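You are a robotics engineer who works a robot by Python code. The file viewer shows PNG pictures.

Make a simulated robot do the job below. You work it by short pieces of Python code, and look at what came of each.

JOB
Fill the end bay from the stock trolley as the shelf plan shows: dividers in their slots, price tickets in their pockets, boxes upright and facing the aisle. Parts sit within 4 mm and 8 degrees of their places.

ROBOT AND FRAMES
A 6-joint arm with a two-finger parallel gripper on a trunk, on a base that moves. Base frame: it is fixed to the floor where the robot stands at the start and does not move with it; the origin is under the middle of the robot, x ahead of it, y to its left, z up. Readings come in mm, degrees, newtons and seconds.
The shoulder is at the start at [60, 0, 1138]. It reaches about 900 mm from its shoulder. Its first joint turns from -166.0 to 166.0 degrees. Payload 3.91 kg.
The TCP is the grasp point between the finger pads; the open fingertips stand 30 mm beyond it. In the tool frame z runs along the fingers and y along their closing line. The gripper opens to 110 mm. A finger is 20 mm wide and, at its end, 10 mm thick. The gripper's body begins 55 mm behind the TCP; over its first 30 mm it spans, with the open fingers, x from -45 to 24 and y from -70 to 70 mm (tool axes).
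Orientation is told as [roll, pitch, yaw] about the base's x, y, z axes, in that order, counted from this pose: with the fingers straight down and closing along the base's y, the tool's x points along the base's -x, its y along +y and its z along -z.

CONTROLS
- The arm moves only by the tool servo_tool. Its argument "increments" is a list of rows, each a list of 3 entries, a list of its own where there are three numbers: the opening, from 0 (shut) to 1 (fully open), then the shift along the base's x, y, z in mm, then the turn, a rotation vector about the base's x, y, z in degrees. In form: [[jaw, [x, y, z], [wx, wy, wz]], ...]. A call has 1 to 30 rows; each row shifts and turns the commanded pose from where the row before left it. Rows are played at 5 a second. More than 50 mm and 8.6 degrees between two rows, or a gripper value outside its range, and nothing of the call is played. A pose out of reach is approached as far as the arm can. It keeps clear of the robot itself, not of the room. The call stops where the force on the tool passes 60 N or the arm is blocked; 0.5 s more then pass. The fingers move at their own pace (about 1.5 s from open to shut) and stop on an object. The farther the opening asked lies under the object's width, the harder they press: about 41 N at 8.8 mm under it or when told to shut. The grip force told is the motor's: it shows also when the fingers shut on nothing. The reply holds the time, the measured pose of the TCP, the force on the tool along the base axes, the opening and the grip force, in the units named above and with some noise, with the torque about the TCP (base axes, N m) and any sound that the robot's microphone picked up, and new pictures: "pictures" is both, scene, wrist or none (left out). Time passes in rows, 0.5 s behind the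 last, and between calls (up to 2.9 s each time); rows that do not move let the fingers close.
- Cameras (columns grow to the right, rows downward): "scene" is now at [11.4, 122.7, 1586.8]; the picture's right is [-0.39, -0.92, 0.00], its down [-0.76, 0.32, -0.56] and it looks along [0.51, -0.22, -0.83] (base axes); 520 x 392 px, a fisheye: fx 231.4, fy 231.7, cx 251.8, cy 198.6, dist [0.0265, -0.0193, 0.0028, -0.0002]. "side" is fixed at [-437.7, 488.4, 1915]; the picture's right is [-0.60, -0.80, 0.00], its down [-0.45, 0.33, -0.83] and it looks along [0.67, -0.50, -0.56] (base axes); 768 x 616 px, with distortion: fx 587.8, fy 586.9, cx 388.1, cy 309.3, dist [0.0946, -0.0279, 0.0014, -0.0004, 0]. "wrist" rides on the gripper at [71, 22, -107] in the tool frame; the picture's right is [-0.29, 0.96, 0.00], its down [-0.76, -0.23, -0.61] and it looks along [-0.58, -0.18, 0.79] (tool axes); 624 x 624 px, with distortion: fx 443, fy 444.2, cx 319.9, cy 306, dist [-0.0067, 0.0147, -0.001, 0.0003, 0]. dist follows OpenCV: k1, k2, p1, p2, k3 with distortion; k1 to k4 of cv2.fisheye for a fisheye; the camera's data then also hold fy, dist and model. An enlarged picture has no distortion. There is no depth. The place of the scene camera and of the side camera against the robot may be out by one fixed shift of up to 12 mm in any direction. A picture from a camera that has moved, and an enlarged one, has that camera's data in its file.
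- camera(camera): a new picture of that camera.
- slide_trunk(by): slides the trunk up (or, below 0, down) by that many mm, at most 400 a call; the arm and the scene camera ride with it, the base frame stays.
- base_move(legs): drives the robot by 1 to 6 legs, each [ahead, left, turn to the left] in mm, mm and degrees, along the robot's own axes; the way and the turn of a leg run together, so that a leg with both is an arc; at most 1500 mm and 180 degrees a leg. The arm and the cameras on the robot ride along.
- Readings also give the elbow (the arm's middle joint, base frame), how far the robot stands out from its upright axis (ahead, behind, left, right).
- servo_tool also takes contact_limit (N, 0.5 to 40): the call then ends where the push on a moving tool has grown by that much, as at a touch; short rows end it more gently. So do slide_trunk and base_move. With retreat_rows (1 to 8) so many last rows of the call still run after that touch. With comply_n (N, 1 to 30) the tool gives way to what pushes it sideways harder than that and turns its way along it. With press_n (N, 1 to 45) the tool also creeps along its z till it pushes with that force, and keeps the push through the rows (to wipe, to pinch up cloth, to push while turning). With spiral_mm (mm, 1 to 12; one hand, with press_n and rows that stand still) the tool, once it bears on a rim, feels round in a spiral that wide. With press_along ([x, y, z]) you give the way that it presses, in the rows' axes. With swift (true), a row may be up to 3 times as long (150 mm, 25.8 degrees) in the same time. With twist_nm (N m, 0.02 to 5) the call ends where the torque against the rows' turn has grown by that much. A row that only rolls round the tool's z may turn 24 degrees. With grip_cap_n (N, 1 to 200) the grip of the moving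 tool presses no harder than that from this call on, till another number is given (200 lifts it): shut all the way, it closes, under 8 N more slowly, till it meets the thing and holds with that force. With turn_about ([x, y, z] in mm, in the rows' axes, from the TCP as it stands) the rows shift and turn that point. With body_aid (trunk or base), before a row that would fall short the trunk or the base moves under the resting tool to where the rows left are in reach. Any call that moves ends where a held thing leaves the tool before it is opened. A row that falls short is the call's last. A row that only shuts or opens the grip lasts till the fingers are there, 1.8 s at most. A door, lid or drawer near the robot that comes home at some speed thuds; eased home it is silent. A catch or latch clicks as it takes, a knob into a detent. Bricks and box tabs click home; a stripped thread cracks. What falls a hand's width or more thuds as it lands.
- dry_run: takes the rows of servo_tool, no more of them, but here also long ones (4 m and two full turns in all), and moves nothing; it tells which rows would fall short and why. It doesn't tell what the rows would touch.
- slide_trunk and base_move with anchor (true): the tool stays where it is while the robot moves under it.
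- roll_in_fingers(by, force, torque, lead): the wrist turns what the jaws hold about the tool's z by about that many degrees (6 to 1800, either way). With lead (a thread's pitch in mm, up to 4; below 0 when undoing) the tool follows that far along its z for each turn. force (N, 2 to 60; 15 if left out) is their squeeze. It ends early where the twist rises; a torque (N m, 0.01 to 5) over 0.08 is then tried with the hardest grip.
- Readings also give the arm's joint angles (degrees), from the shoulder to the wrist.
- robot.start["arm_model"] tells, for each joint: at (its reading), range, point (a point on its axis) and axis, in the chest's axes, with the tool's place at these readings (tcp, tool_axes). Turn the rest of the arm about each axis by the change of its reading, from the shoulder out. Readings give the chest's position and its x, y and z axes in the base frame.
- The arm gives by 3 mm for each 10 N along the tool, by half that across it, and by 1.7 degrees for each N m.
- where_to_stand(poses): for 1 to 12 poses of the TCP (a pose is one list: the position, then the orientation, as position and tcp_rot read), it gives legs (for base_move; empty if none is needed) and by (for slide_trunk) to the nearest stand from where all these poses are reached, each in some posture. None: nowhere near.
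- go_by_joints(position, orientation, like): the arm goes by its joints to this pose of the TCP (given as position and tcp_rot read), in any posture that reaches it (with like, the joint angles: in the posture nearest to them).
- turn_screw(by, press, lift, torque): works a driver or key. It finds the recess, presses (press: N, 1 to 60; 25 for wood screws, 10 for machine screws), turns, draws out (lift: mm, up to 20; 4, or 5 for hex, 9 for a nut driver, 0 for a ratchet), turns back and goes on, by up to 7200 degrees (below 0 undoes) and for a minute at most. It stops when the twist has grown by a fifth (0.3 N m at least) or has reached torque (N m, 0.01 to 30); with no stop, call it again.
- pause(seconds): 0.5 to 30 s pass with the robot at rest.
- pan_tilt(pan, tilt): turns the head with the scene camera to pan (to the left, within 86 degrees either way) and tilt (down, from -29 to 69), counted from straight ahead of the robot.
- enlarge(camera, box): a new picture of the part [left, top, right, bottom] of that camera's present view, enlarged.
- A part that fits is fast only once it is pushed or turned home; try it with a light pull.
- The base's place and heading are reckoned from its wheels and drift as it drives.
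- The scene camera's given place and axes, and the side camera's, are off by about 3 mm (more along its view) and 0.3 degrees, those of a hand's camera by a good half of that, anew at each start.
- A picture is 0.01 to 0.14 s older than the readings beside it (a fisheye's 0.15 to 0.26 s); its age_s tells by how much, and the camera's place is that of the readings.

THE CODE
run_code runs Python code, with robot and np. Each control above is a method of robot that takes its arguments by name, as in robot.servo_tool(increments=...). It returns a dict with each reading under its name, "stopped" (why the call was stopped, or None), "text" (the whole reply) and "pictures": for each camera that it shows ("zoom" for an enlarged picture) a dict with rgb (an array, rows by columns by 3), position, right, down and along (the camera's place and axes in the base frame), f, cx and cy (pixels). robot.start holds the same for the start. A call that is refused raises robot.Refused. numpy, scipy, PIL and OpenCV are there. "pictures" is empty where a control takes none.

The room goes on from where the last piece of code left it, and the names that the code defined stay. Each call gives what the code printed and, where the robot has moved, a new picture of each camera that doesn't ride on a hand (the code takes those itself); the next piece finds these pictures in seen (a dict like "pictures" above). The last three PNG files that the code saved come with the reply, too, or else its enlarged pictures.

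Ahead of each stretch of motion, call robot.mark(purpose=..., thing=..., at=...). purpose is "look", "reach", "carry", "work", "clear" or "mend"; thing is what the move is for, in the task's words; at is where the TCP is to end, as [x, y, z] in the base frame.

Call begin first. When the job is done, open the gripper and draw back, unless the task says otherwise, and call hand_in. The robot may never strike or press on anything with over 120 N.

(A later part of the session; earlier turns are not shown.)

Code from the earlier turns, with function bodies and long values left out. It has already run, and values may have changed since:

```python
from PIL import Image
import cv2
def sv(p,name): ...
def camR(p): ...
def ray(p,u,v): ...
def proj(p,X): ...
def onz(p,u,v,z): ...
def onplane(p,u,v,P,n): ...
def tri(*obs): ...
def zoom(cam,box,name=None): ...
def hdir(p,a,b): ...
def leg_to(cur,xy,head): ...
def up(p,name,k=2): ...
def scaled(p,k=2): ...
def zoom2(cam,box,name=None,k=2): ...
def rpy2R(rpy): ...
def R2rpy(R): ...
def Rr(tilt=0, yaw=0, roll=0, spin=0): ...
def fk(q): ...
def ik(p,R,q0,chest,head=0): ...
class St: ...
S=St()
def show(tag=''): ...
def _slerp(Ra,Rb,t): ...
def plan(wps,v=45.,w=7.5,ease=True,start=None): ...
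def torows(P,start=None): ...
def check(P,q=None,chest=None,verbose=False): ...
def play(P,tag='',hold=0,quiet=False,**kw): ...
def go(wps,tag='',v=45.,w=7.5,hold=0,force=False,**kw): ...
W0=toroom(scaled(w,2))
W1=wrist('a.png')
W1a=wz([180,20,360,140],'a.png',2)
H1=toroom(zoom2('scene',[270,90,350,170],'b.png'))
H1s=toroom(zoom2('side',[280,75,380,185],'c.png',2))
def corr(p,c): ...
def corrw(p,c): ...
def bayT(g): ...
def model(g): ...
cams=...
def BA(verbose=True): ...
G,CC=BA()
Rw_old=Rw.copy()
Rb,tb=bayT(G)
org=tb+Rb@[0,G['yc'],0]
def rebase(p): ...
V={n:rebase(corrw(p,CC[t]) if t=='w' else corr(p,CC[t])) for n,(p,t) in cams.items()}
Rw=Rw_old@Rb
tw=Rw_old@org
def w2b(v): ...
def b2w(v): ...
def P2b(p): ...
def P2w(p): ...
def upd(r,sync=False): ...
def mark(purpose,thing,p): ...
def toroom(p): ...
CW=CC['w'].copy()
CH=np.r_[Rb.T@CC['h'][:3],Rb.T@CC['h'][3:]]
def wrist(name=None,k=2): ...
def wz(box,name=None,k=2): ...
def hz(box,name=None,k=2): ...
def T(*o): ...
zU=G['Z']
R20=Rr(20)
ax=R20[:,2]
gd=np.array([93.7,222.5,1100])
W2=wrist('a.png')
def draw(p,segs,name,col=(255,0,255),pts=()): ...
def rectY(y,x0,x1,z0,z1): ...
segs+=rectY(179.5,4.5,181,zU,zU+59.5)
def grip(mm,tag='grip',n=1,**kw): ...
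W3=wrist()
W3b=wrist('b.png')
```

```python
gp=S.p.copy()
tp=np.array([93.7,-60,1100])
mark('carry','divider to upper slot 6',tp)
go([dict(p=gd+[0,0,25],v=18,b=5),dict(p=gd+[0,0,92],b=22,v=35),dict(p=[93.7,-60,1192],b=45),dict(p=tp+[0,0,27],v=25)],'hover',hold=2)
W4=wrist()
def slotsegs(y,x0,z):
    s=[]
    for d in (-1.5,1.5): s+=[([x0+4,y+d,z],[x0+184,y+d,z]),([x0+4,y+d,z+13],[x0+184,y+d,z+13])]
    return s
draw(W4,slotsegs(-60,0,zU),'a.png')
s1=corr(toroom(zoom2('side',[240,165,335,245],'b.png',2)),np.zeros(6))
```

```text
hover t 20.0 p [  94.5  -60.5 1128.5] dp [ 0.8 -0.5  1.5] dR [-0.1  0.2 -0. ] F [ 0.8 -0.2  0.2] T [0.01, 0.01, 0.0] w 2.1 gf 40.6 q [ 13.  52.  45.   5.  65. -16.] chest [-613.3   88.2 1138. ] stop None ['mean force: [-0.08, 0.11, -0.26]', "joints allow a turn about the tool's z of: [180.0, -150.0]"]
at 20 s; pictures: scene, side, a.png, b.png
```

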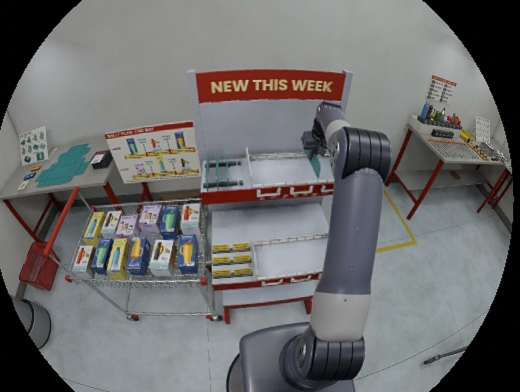

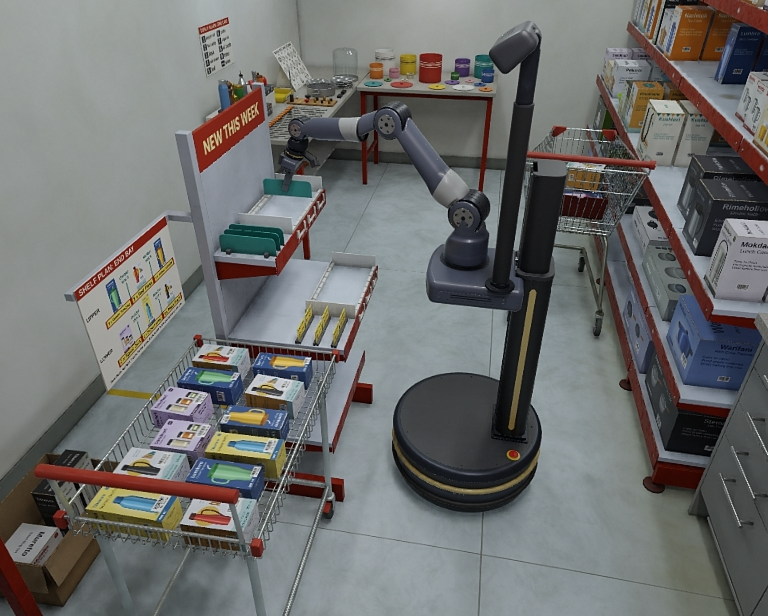

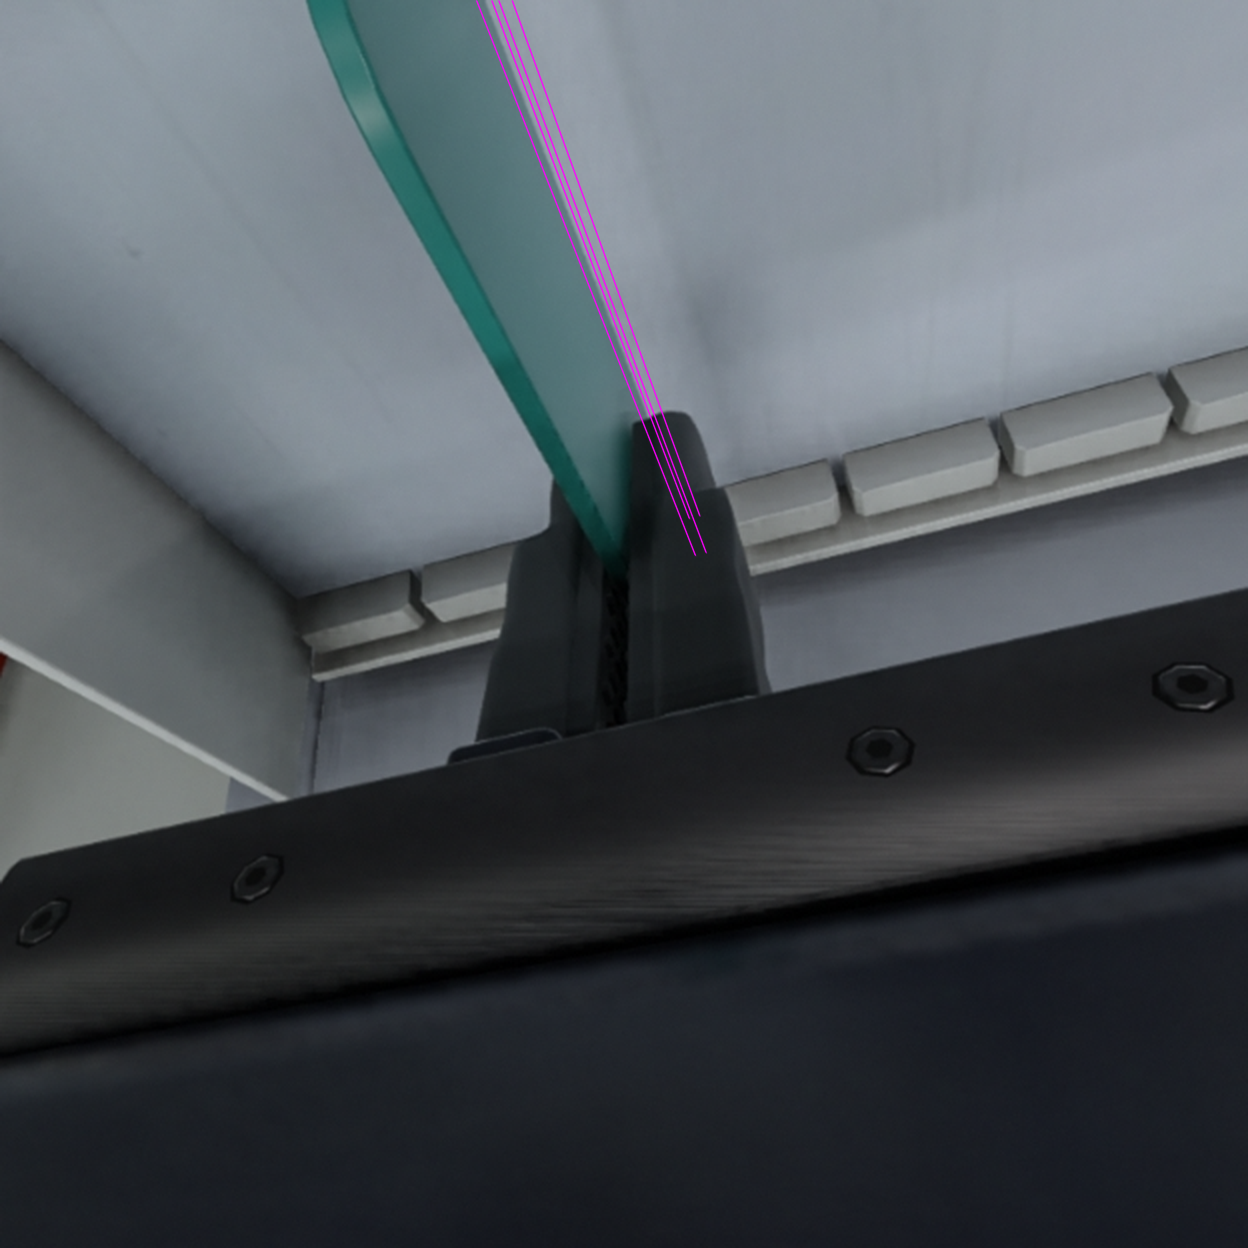

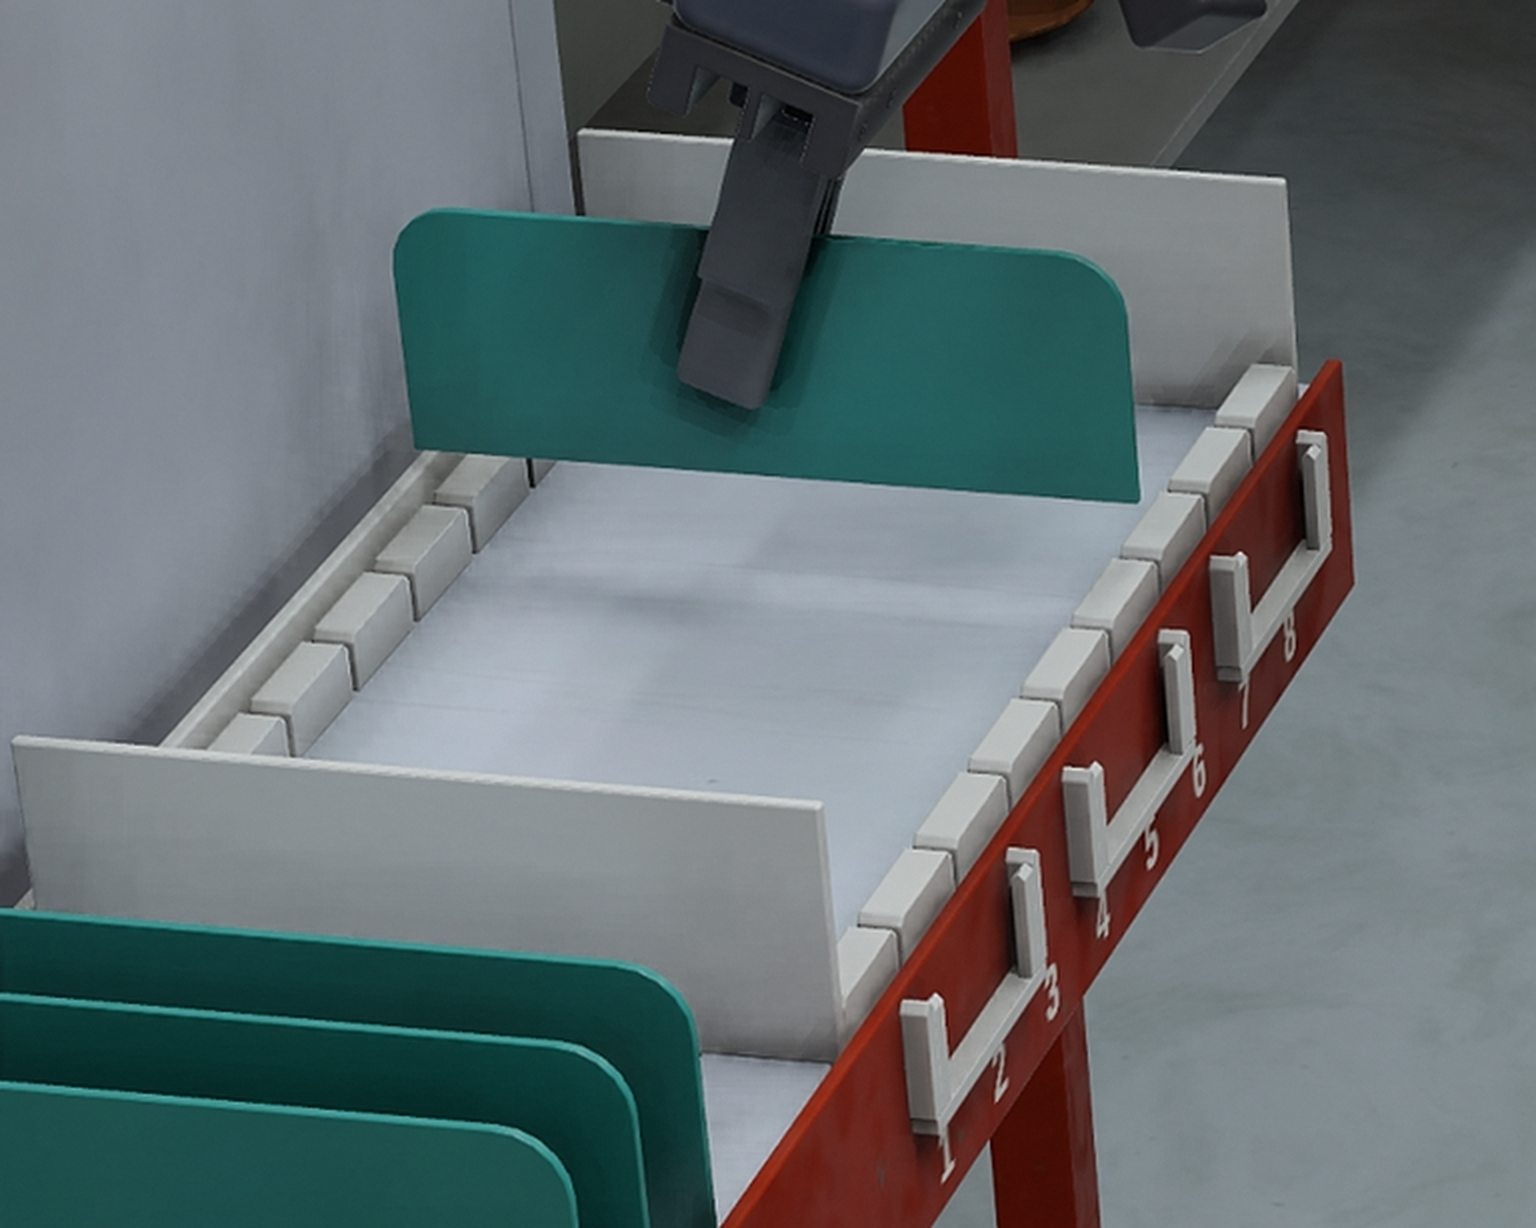

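```python
def sz(box,name=None,k=2):
    q=zoom2('side',box,name,k)
    for kk in ('position','right','down','along'): q[kk]=V['B3'][kk]
    return q
for kk in ('position','right','down','along'): s1[kk]=V['B3'][kk]
for uv in [(415,449),(1139,502)]: print('div corner',onplane(s1,*uv,[0,-59,0],[0,1,0]),onz(s1,*uv,zU+27.1))
print('wall top',onplane(s1,14,738,[0,181,0],[0,1,0]),onplane(s1,821,803,[0,181,0],[0,1,0]))
for uv in [(830,459),(845,455),(989,418),(1000,414),(1154,373),(1166,369),(410,571),(421,568),(297,597)]: print('W4',onz(W4,*uv,zU))
print('strip top front/back',onplane(V['B3'],821,193,[0,-178,0],[0,1,0]),onplane(V['B3'],825,209,[0,-178,0],[0,1,0]),onplane(V['B3'],855,212,[0,-178,0],[0,1,0]),onplane(V['B3'],859,245,[0,-178,0],[0,1,0]))
for uv in [(1172,490),(1124,556),(1074,625),(1022,698),(969,771),(915,847),(859,925)]: print('front teeth back top corner',onz(s1,*uv,zU+12))
for uv in [(531,486),(473,552),(414,620),(356,689)]: print('back teeth floor',onz(s1,*uv,zU))
hh=hz([285,135,345,205],'a.png')
```

```text
div corner [ 183.4  -59.  1073.7] [ 183.   -58.1 1074.1]
div corner [   7.9  -59.  1074.3] [   8.   -59.5 1074.1]
wall top [ 180.2  181.  1107.7] [   3.6  181.  1108. ]
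W4 [ 174.8  -20.8 1047. ]
W4 [ 174.8  -16.8 1047. ]
W4 [ 175.1   20.1 1047. ]
W4 [ 174.7   22.8 1047. ]
W4 [ 174.6   59.8 1047. ]
W4 [ 174.3   62.6 1047. ]
W4 [ 175.6 -143.1 1047. ]
W4 [ 175.5 -139.5 1047. ]
W4 [ 174.  -178.9 1047. ]
strip top front/back [ 184.7 -178.  1066.5] [ 183.8 -178.  1060.3] [ 172.3 -178.  1060. ] [ 172.1 -178.  1047.2]
front teeth back top corner [  13.5 -102.  1059. ]
front teeth back top corner [  13.6  -62.5 1059. ]
front teeth back top corner [  13.7  -22.5 1059. ]
front teeth back top corner [  13.6   18.4 1059. ]
front teeth back top corner [  13.7   58.1 1059. ]
front teeth back top corner [  13.6   98.1 1059. ]
front teeth back top corner [  13.5  137.8 1059. ]
back teeth floor [ 173.5 -103.  1047. ]
back teeth floor [ 173.6  -63.  1047. ]
back teeth floor [ 173.6  -22.9 1047. ]
back teeth floor [ 173.2   16.4 1047. ]
at 20 s; pictures: a.png
```

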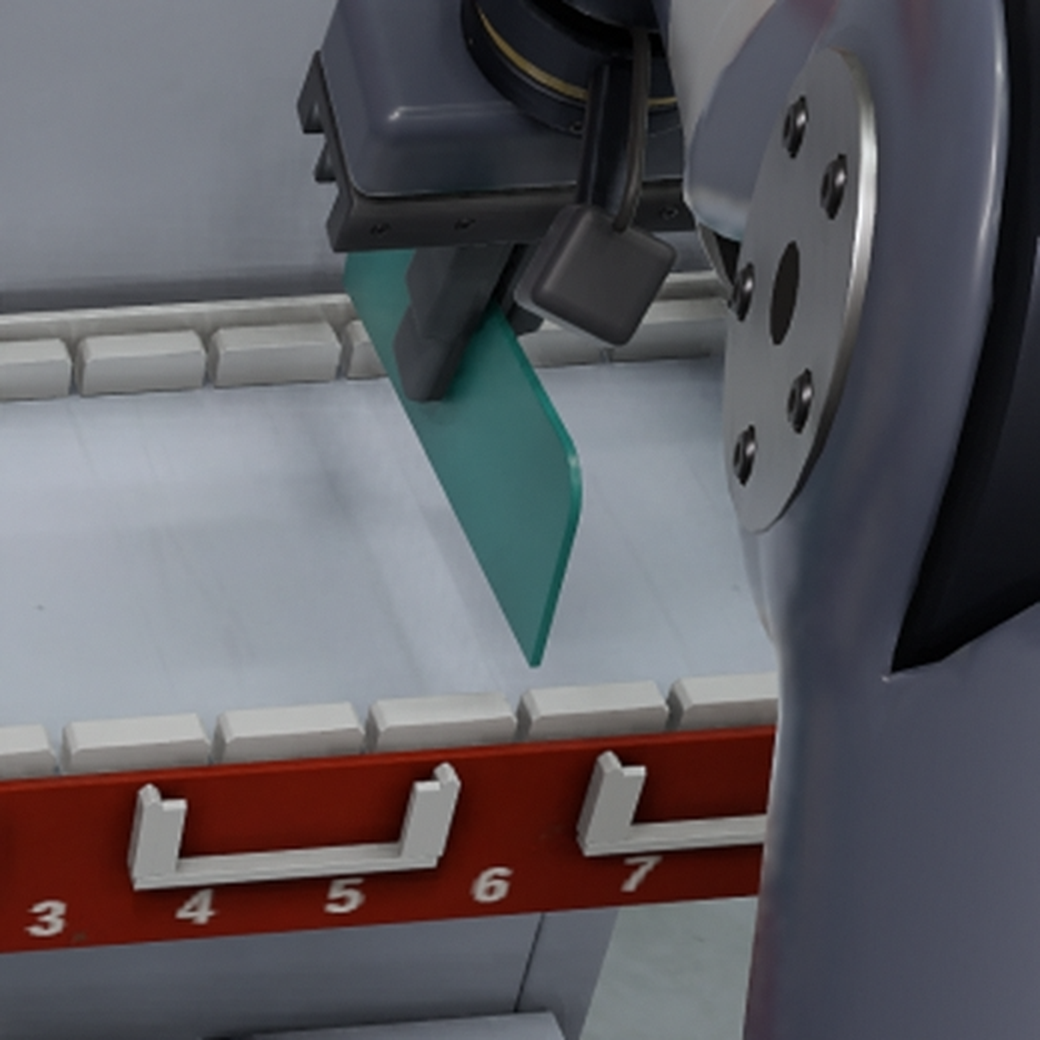

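```python
go([dict(p=[91.8,-60,1121],v=5,b=0),dict(p=[91.8,-60,1097],v=5)],'insert',contact_limit=8)
s2=sz([240,165,335,245],'b.png'); hh=hz([285,135,345,205],'a.png')
```

```text
insert t 21.9 p [  92.6  -60.1 1100.5] dp [ 0.8 -0.1  3.5] dR [ 0.   0.2 -0. ] F [0.5 2.9 5.6] T [0.09, 0.16, -0.02] w 2.1 gf 40.7 q [ 14.  53.  48.   6.  61. -16.] chest [-613.8   89.2 1137.5] stop None ["joints allow a turn about the tool's z of: [190.0, -150.0]"]
at 22 s; pictures: scene, side, b.png, a.png
```

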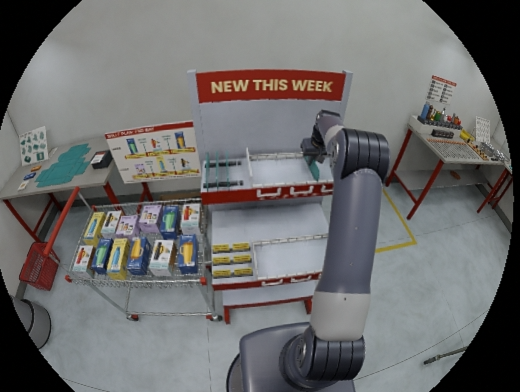

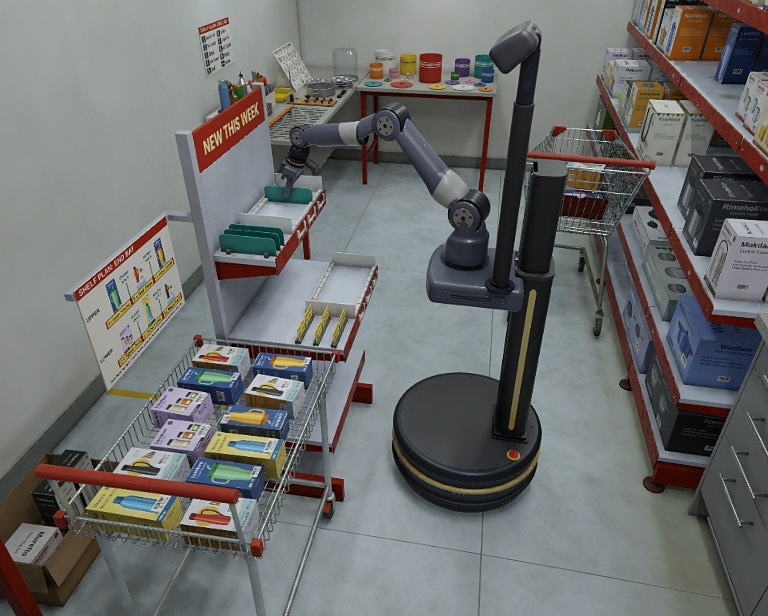

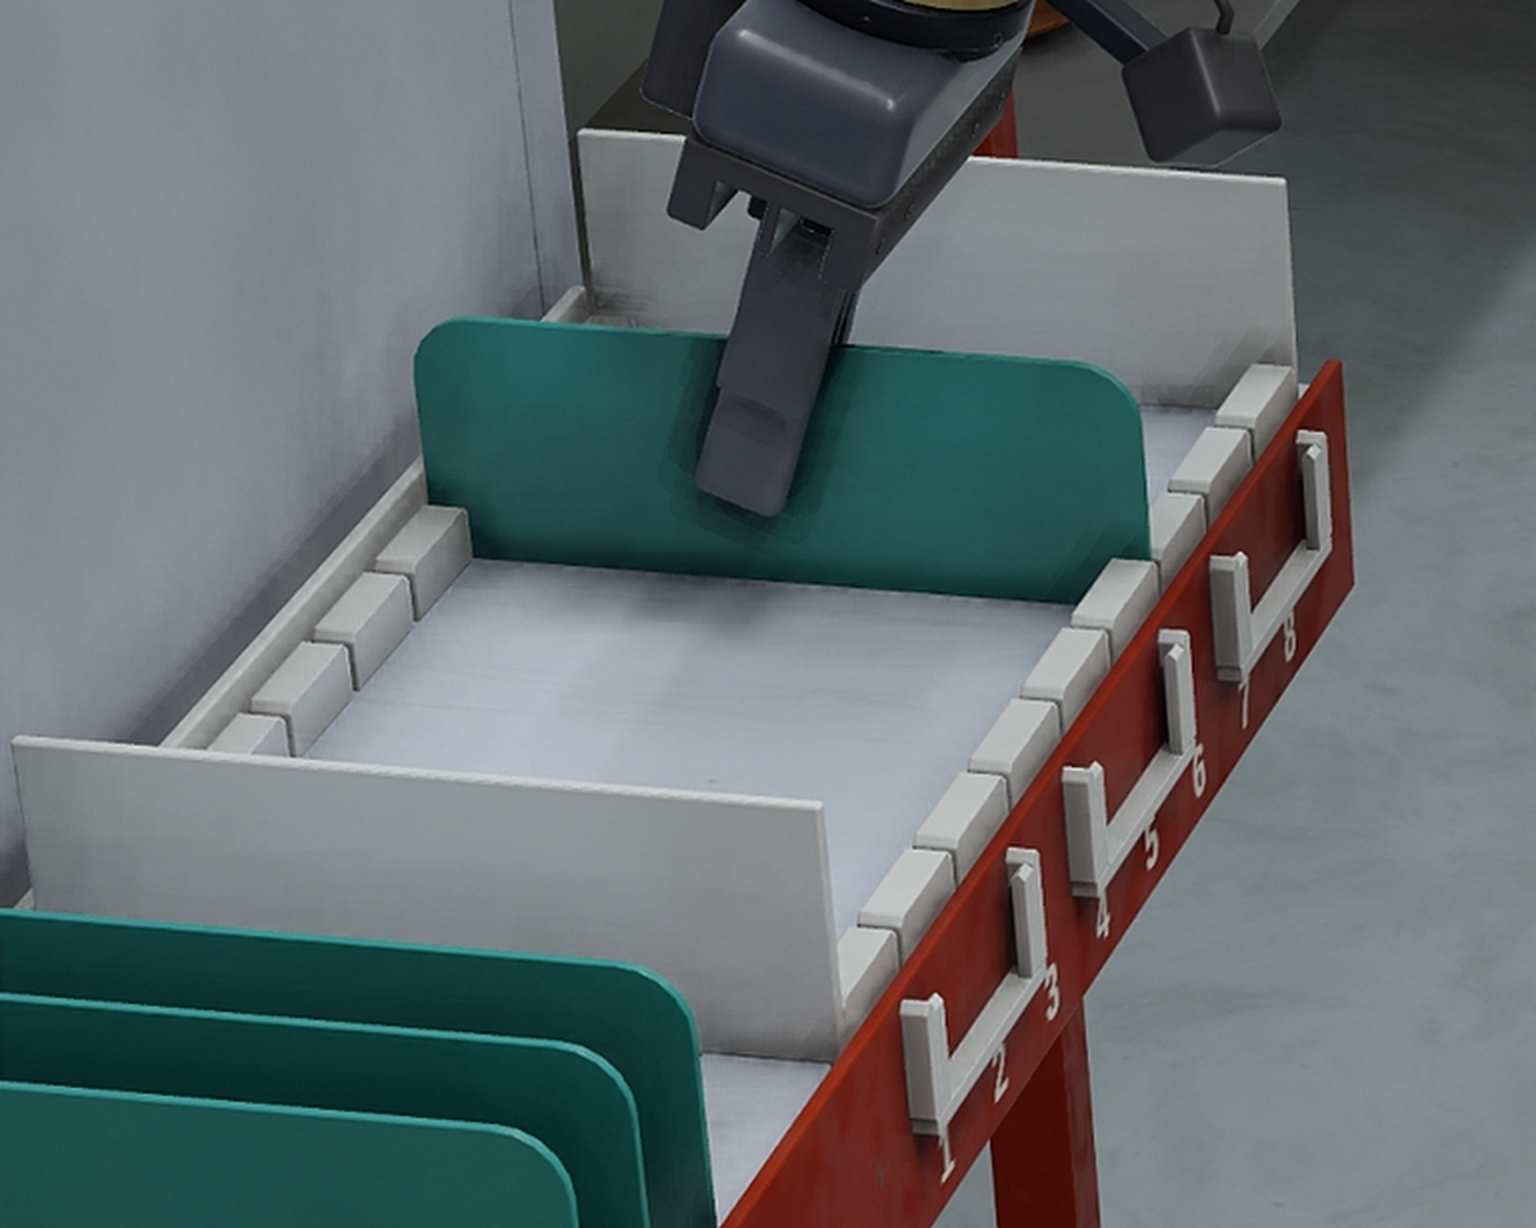

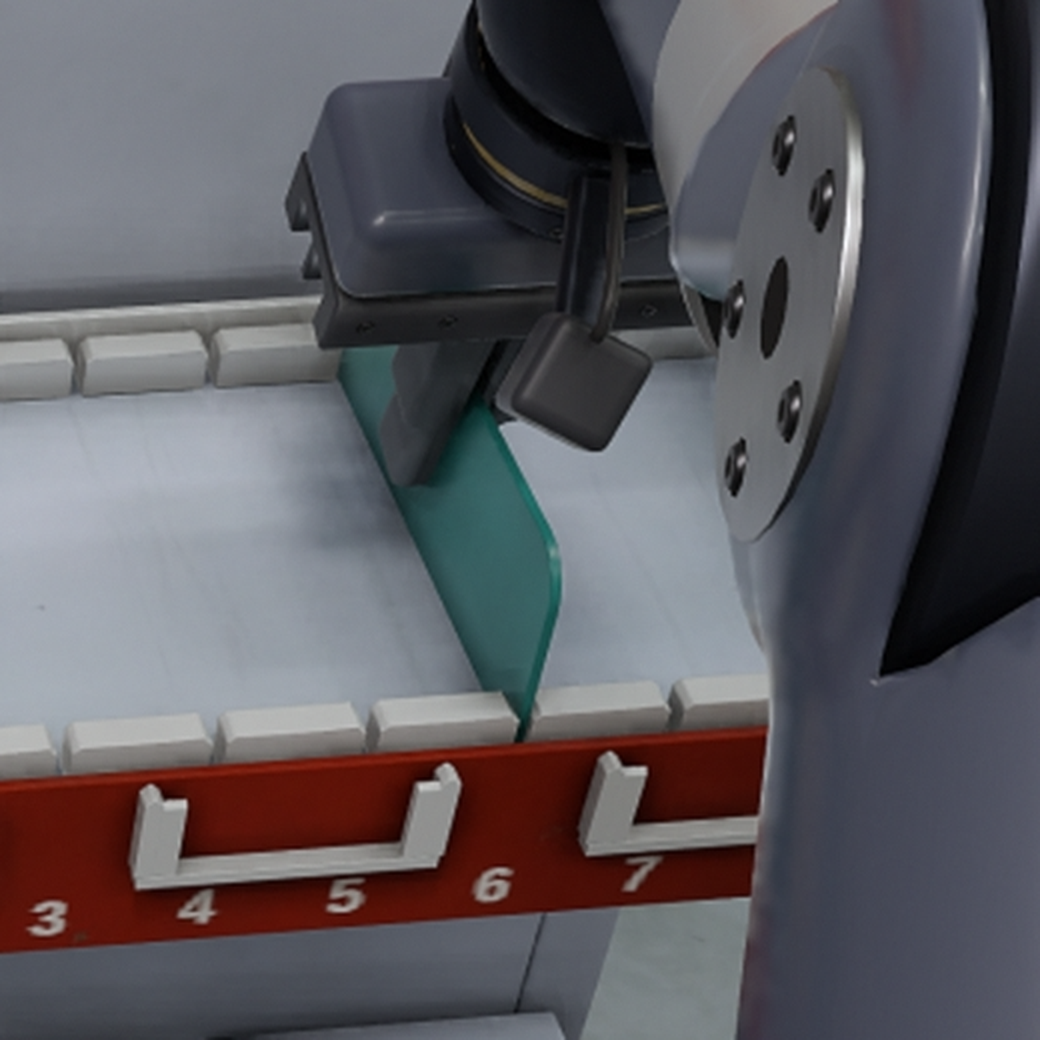

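```python
def fetch_div(y,frm):
    gd=np.array([93.7,y,1100])
    mark('reach','divider',gd)
    go(frm+[dict(p=gd-ax*75,R=R20,jaw=18,b=25),dict(p=gd-ax*40,v=25,b=0),dict(p=gd,v=18)],'down')
    assert np.linalg.norm(S.F)<5 and not S.r['stopped']
    grip(0); assert 1<S.w<4
    return gd
mark('clear','divider',[70,-60,1170])
grip(18,'open')
gd=fetch_div(259.2,[dict(p=S.cp-ax*80,b=25,v=35)])
tp=np.array([92.0,60,1100])
mark('carry','divider to upper slot 3',tp)
go([dict(p=gd+[0,0,25],v=18,b=5),dict(p=gd+[0,0,92],b=22,v=35),dict(p=tp+[0,0,92],b=40),dict(p=tp+[0,0,25],v=25)],'hover',hold=1)
s1=sz([240,165,335,245],'b.png'); hh=hz([255,135,325,205],'a.png')
```

```text
open t 23.4 p [  92.9  -60.4 1100.6] dp [ 1.1 -0.4  3.6] dR [0.2 0.2 0.1] F [0.6 0.6 0.1] T [-0.01, -0.01, -0.01] w 18.1 gf 0.0 q [ 14.  53.  48.   6.  61. -16.] chest [-613.3   88.3 1138.3] stop None ['mean force: [-0.88, 0.72, -0.04]', "joints allow a turn about the tool's z of: [190.0, -150.0]"]
down t 26.7 p [  92.8  260.  1102.2] dp [-0.9  0.8  2.2] dR [-0.1  0.3 -0.1] F [ 0.1  0.4 -0.9] T [-0.02, 0.02, 0.01] w 18.1 gf 0.1 q [-18.  54.  46.  -6.  62.  18.] chest [-614.7   89.2 1137.9] stop None ["joints allow a turn about the tool's z of: [150.0, -190.0]"]
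grip t 27.4 p [  92.9  260.1 1101.9] dp [-0.8  0.9  1.9] dR [-0.1 -0.1 -0. ] F [ 0.1 -0.1  0.7] T [0.01, 0.06, -0.01] w 2.1 gf 41.0 q [-18.  53.  46.  -6.  61.  19.] chest [-614.7   89.2 1137.9] stop None ['mean force: [-0.04, -0.16, -0.15]', "joints allow a turn about the tool's z of: [150.0, -190.0]"]
hover t 30.0 p [  94.1   58.  1126.1] dp [ 2.1 -2.   1.1] dR [-0.1 -0.1 -0. ] F [ 0.4  0.2 -1. ] T [0.04, -0.01, -0.02] w 2.1 gf 41.5 q [ 2. 48. 51.  1. 60. -3.] chest [-614.6   88.6 1137.9] stop None ["joints allow a turn about the tool's z of: [170.0, -170.0]"]
at 30 s; pictures: scene, side, b.png, a.png
```

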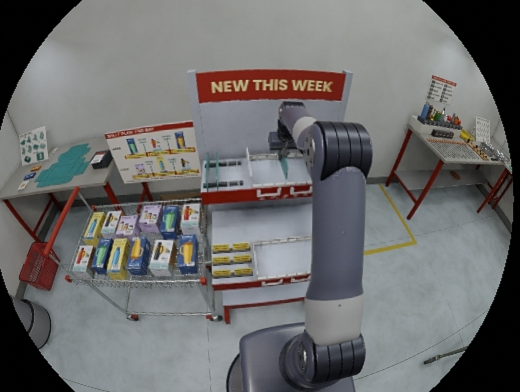

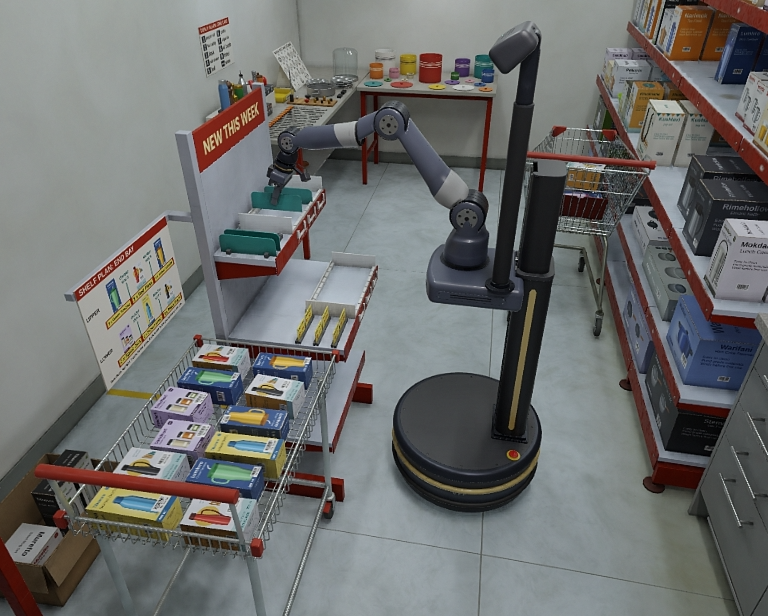

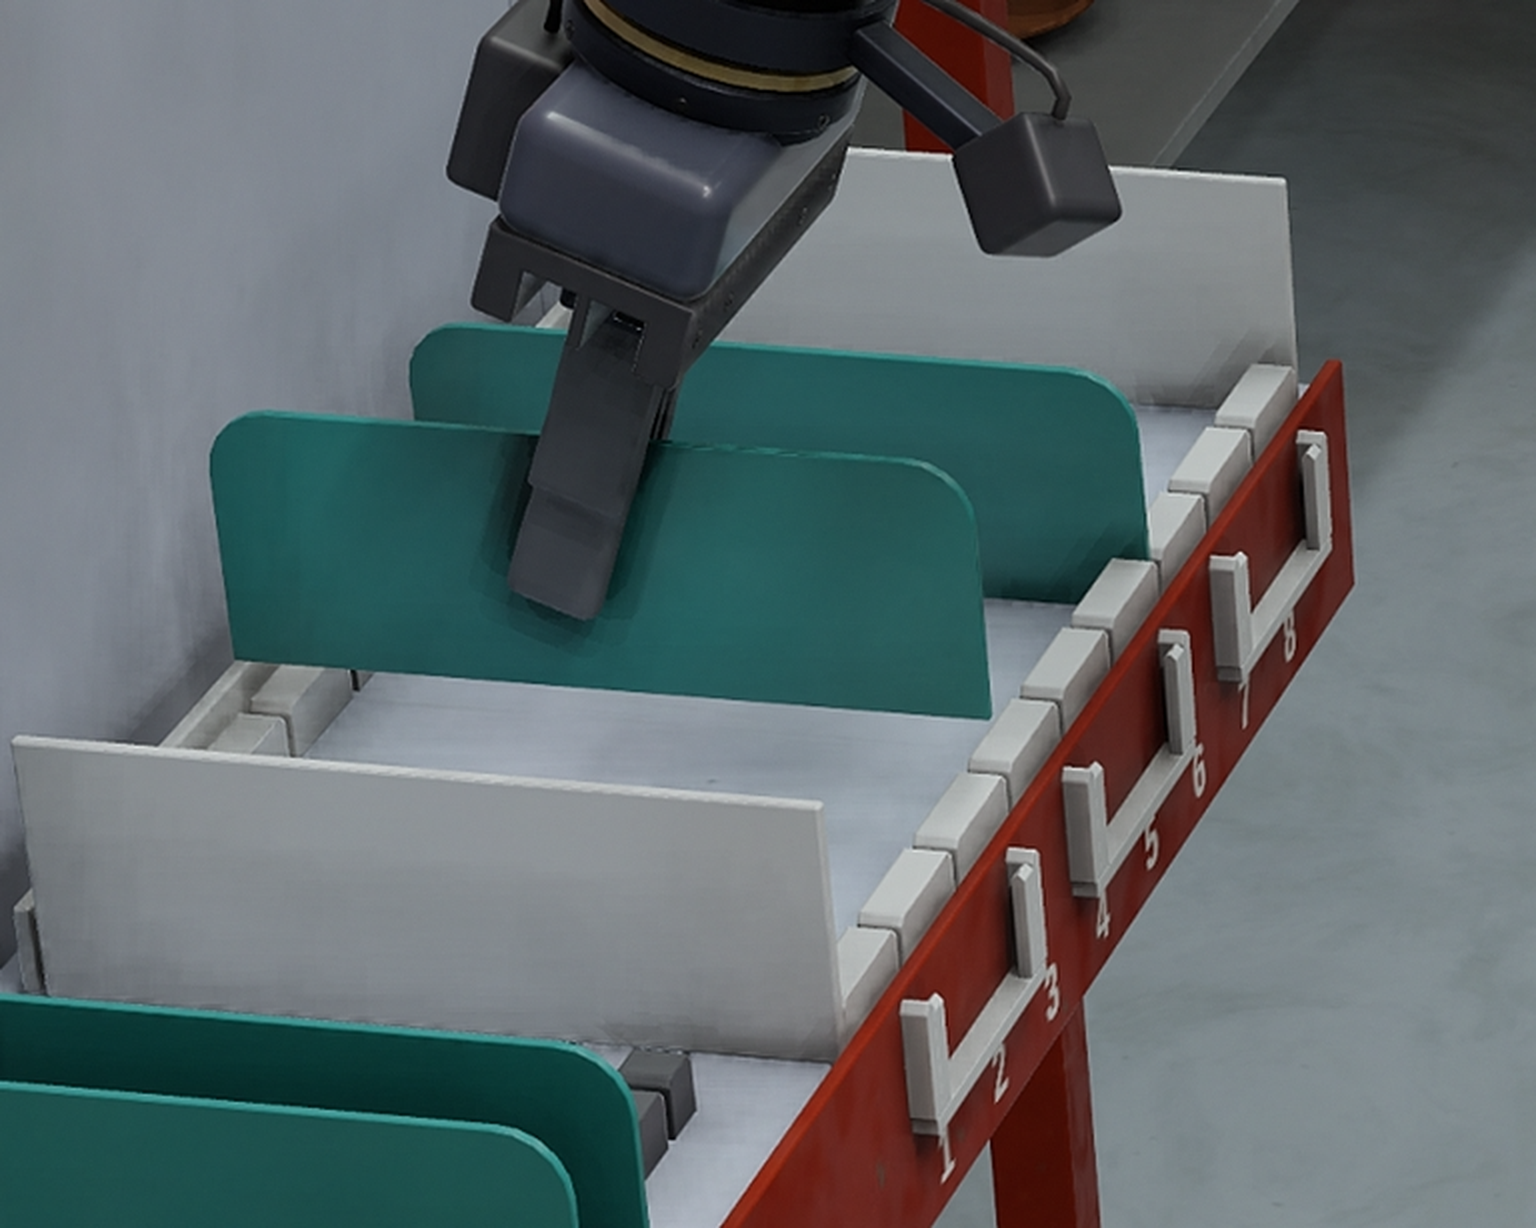

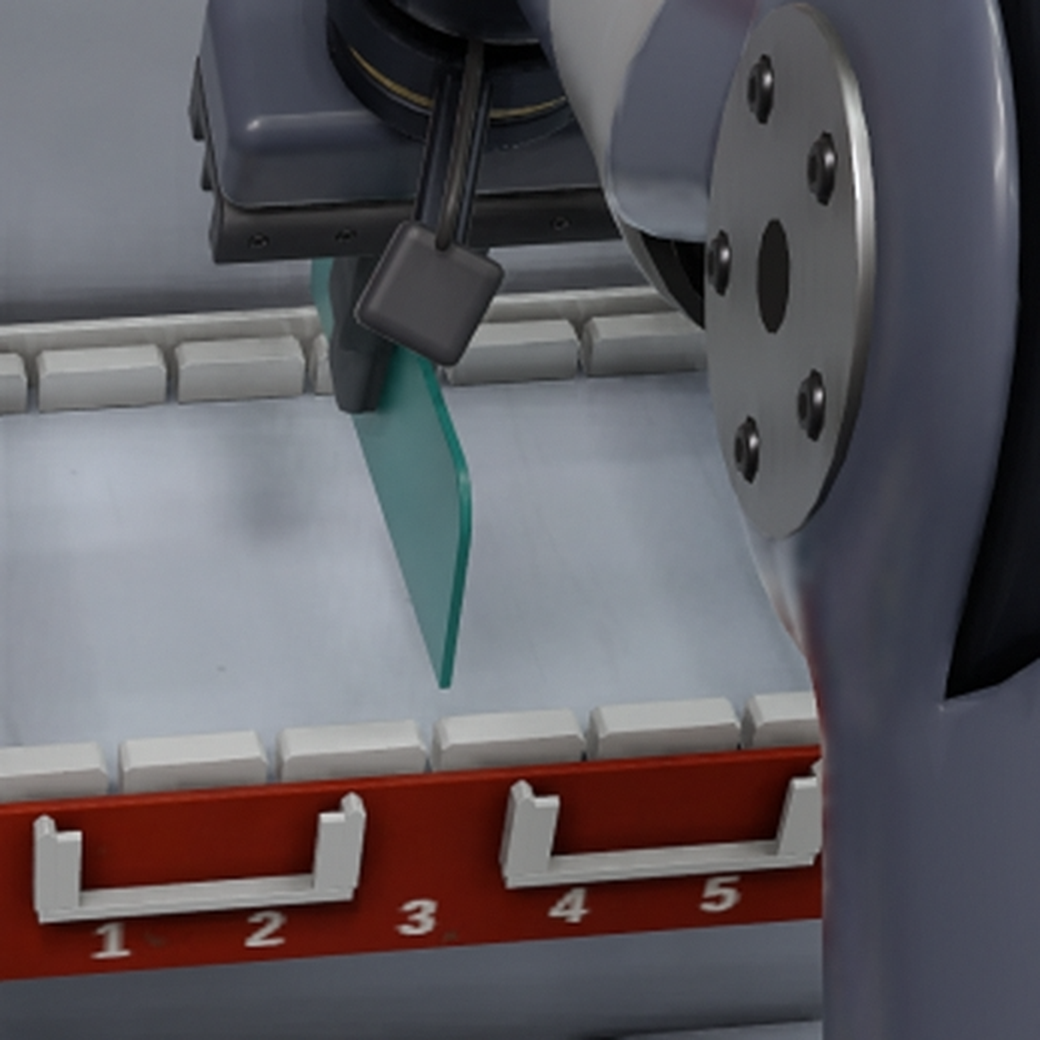

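```python
CAMT=(W0['R'].T@(W0['position']-W0['tcp']))
print(CAMT)
def now():
    r=robot.camera(camera='wrist'); p=toroom(r['pictures']['wrist']); return p['position']-S.R@CAMT, r
for i in range(2): print(now()[0])
print(now()[1]['text'])
s1=sz([240,165,335,245])
for uv in [(233,659),(991,719)]: print('div corner',onz(s1,*uv,zU+24.2))
print(onplane(hh,445,687,[7.9,0,0],[1,0,0]), onplane(hh,431,772,[4,0,0],[1,0,0]))
```

```text
[  70.9   20.3 -108.6]
[  93.5   58.8 1124.9]
[  93.5   58.8 1124.9]
taken
div corner [ 184.    57.  1071.2]
div corner [   8.2   56.5 1071.2]
[   7.9   59.2 1076.3] [   4.   61. 1052.]
at 30 s; pictures: 064_zoom.png
```

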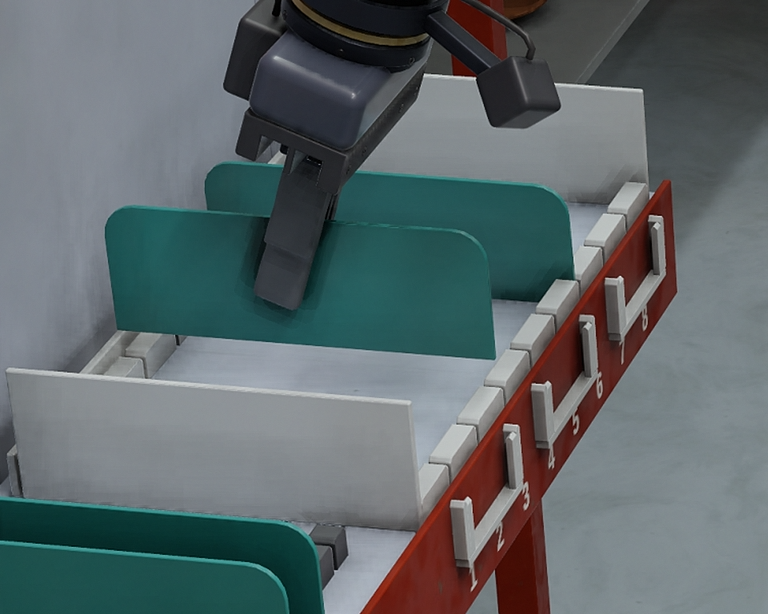

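```python
np.set_printoptions(precision=2)
for W in (W0,W1): print(W['R'].T@(W['position']-W['tcp']), W['R'].T@W['along'])
for W in (W2,W3,W3b,W4): print(W['R'].T@(W['position']-W['tcp'])-CW[:3],(W['R'].T@W['along']*100))
p=toroom(robot.camera(camera='wrist')['pictures']['wrist']); print(S.R.T@(p['position']-S.p), S.R.T@p['along']*100)
st=robot.start; print(rpy2R(st['tcp_rot']).T@(st['pictures']['wrist']['position']-np.array(st['position'])))
np.set_printoptions(precision=1)
```

```text
[  70.91   20.3  -108.64] [-0.58 -0.17  0.79]
[  71.57   20.53 -106.73] [-0.58 -0.18  0.79]
[  71.28   21.7  -105.71] [-58.27 -17.75  79.3 ]
[  71.05   21.06 -108.2 ] [-58.3  -17.59  79.3 ]
[  69.95   19.2  -107.66] [-58.11 -17.75  79.43]
[  71.79   22.68 -108.04] [-58.11 -17.56  79.47]
[  71.86   21.06 -107.69] [-58.13 -17.66  79.43]
[  72.2    21.41 -107.74]
at 30 s; pictures: none, as the robot has not moved
```

```python
def sync(): S.cp=S.p.copy()
sync()
go([dict(p=[92,59.8,1122],v=5,b=0),dict(p=[92,59.8,1099],v=5)],'insert',contact_limit=8)
s2=sz([240,165,335,245],'b.png',1); hh=hz([255,135,325,205],'a.png',1)
```

```text
insert t 31.8 p [  89.    59.4 1101.7] dp [-3.  -0.4  2.7] dR [-0.2 -0.1 -0.1] F [ 0.  -1.4  7.1] T [-0.04, 0.1, -0.03] w 2.1 gf 40.8 q [ 2. 49. 55.  1. 56. -3.] chest [-614.8   89.4 1138.4] stop None ["joints allow a turn about the tool's z of: [170.0, -170.0]"]
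at 32 s; pictures: scene, side, b.png, a.png
```

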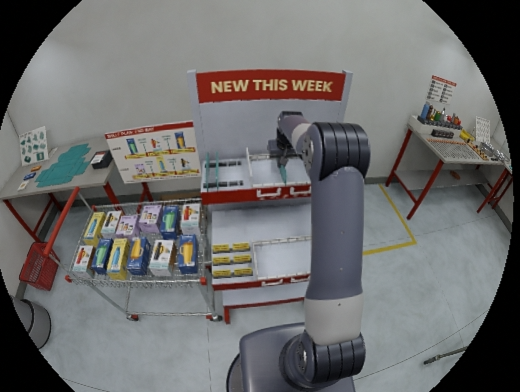

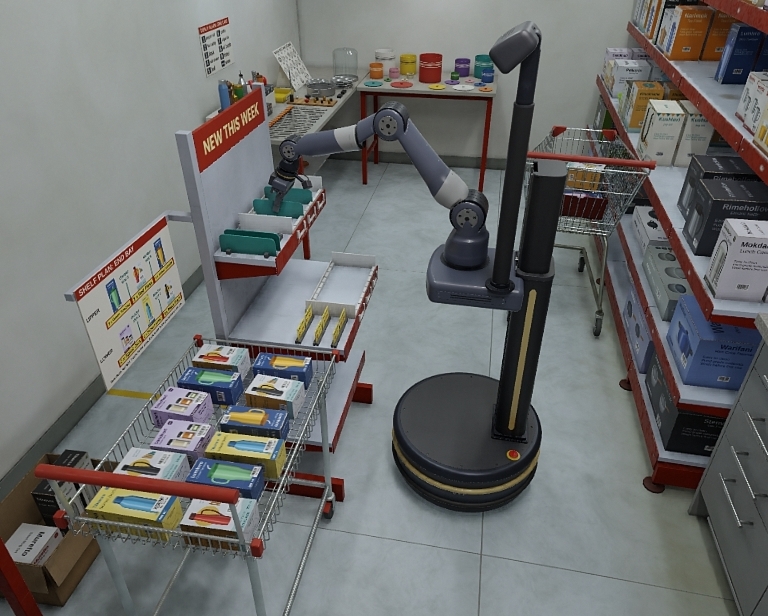

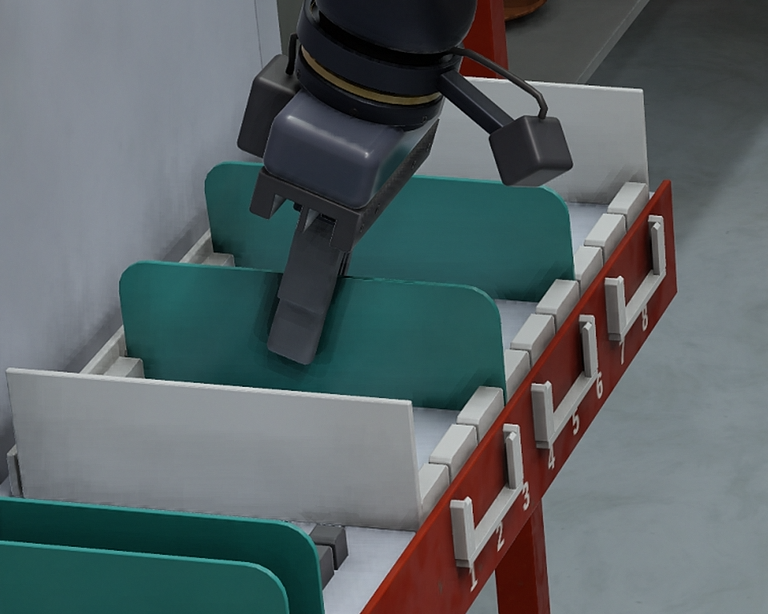

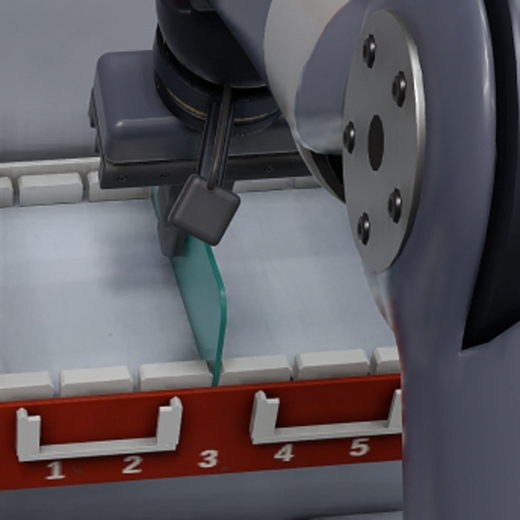

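```python
S.cp=np.array([89.9,61.8,1097.9])
s2=sz([240,185,320,250],'b.png',2)
segs=rectY(61.5,6,181,zU,zU+62)+rectY(-58.5,6,181,zU,zU+62)
draw(s2,segs,'b.png')
```

```text
at 32 s; pictures: b.png
```

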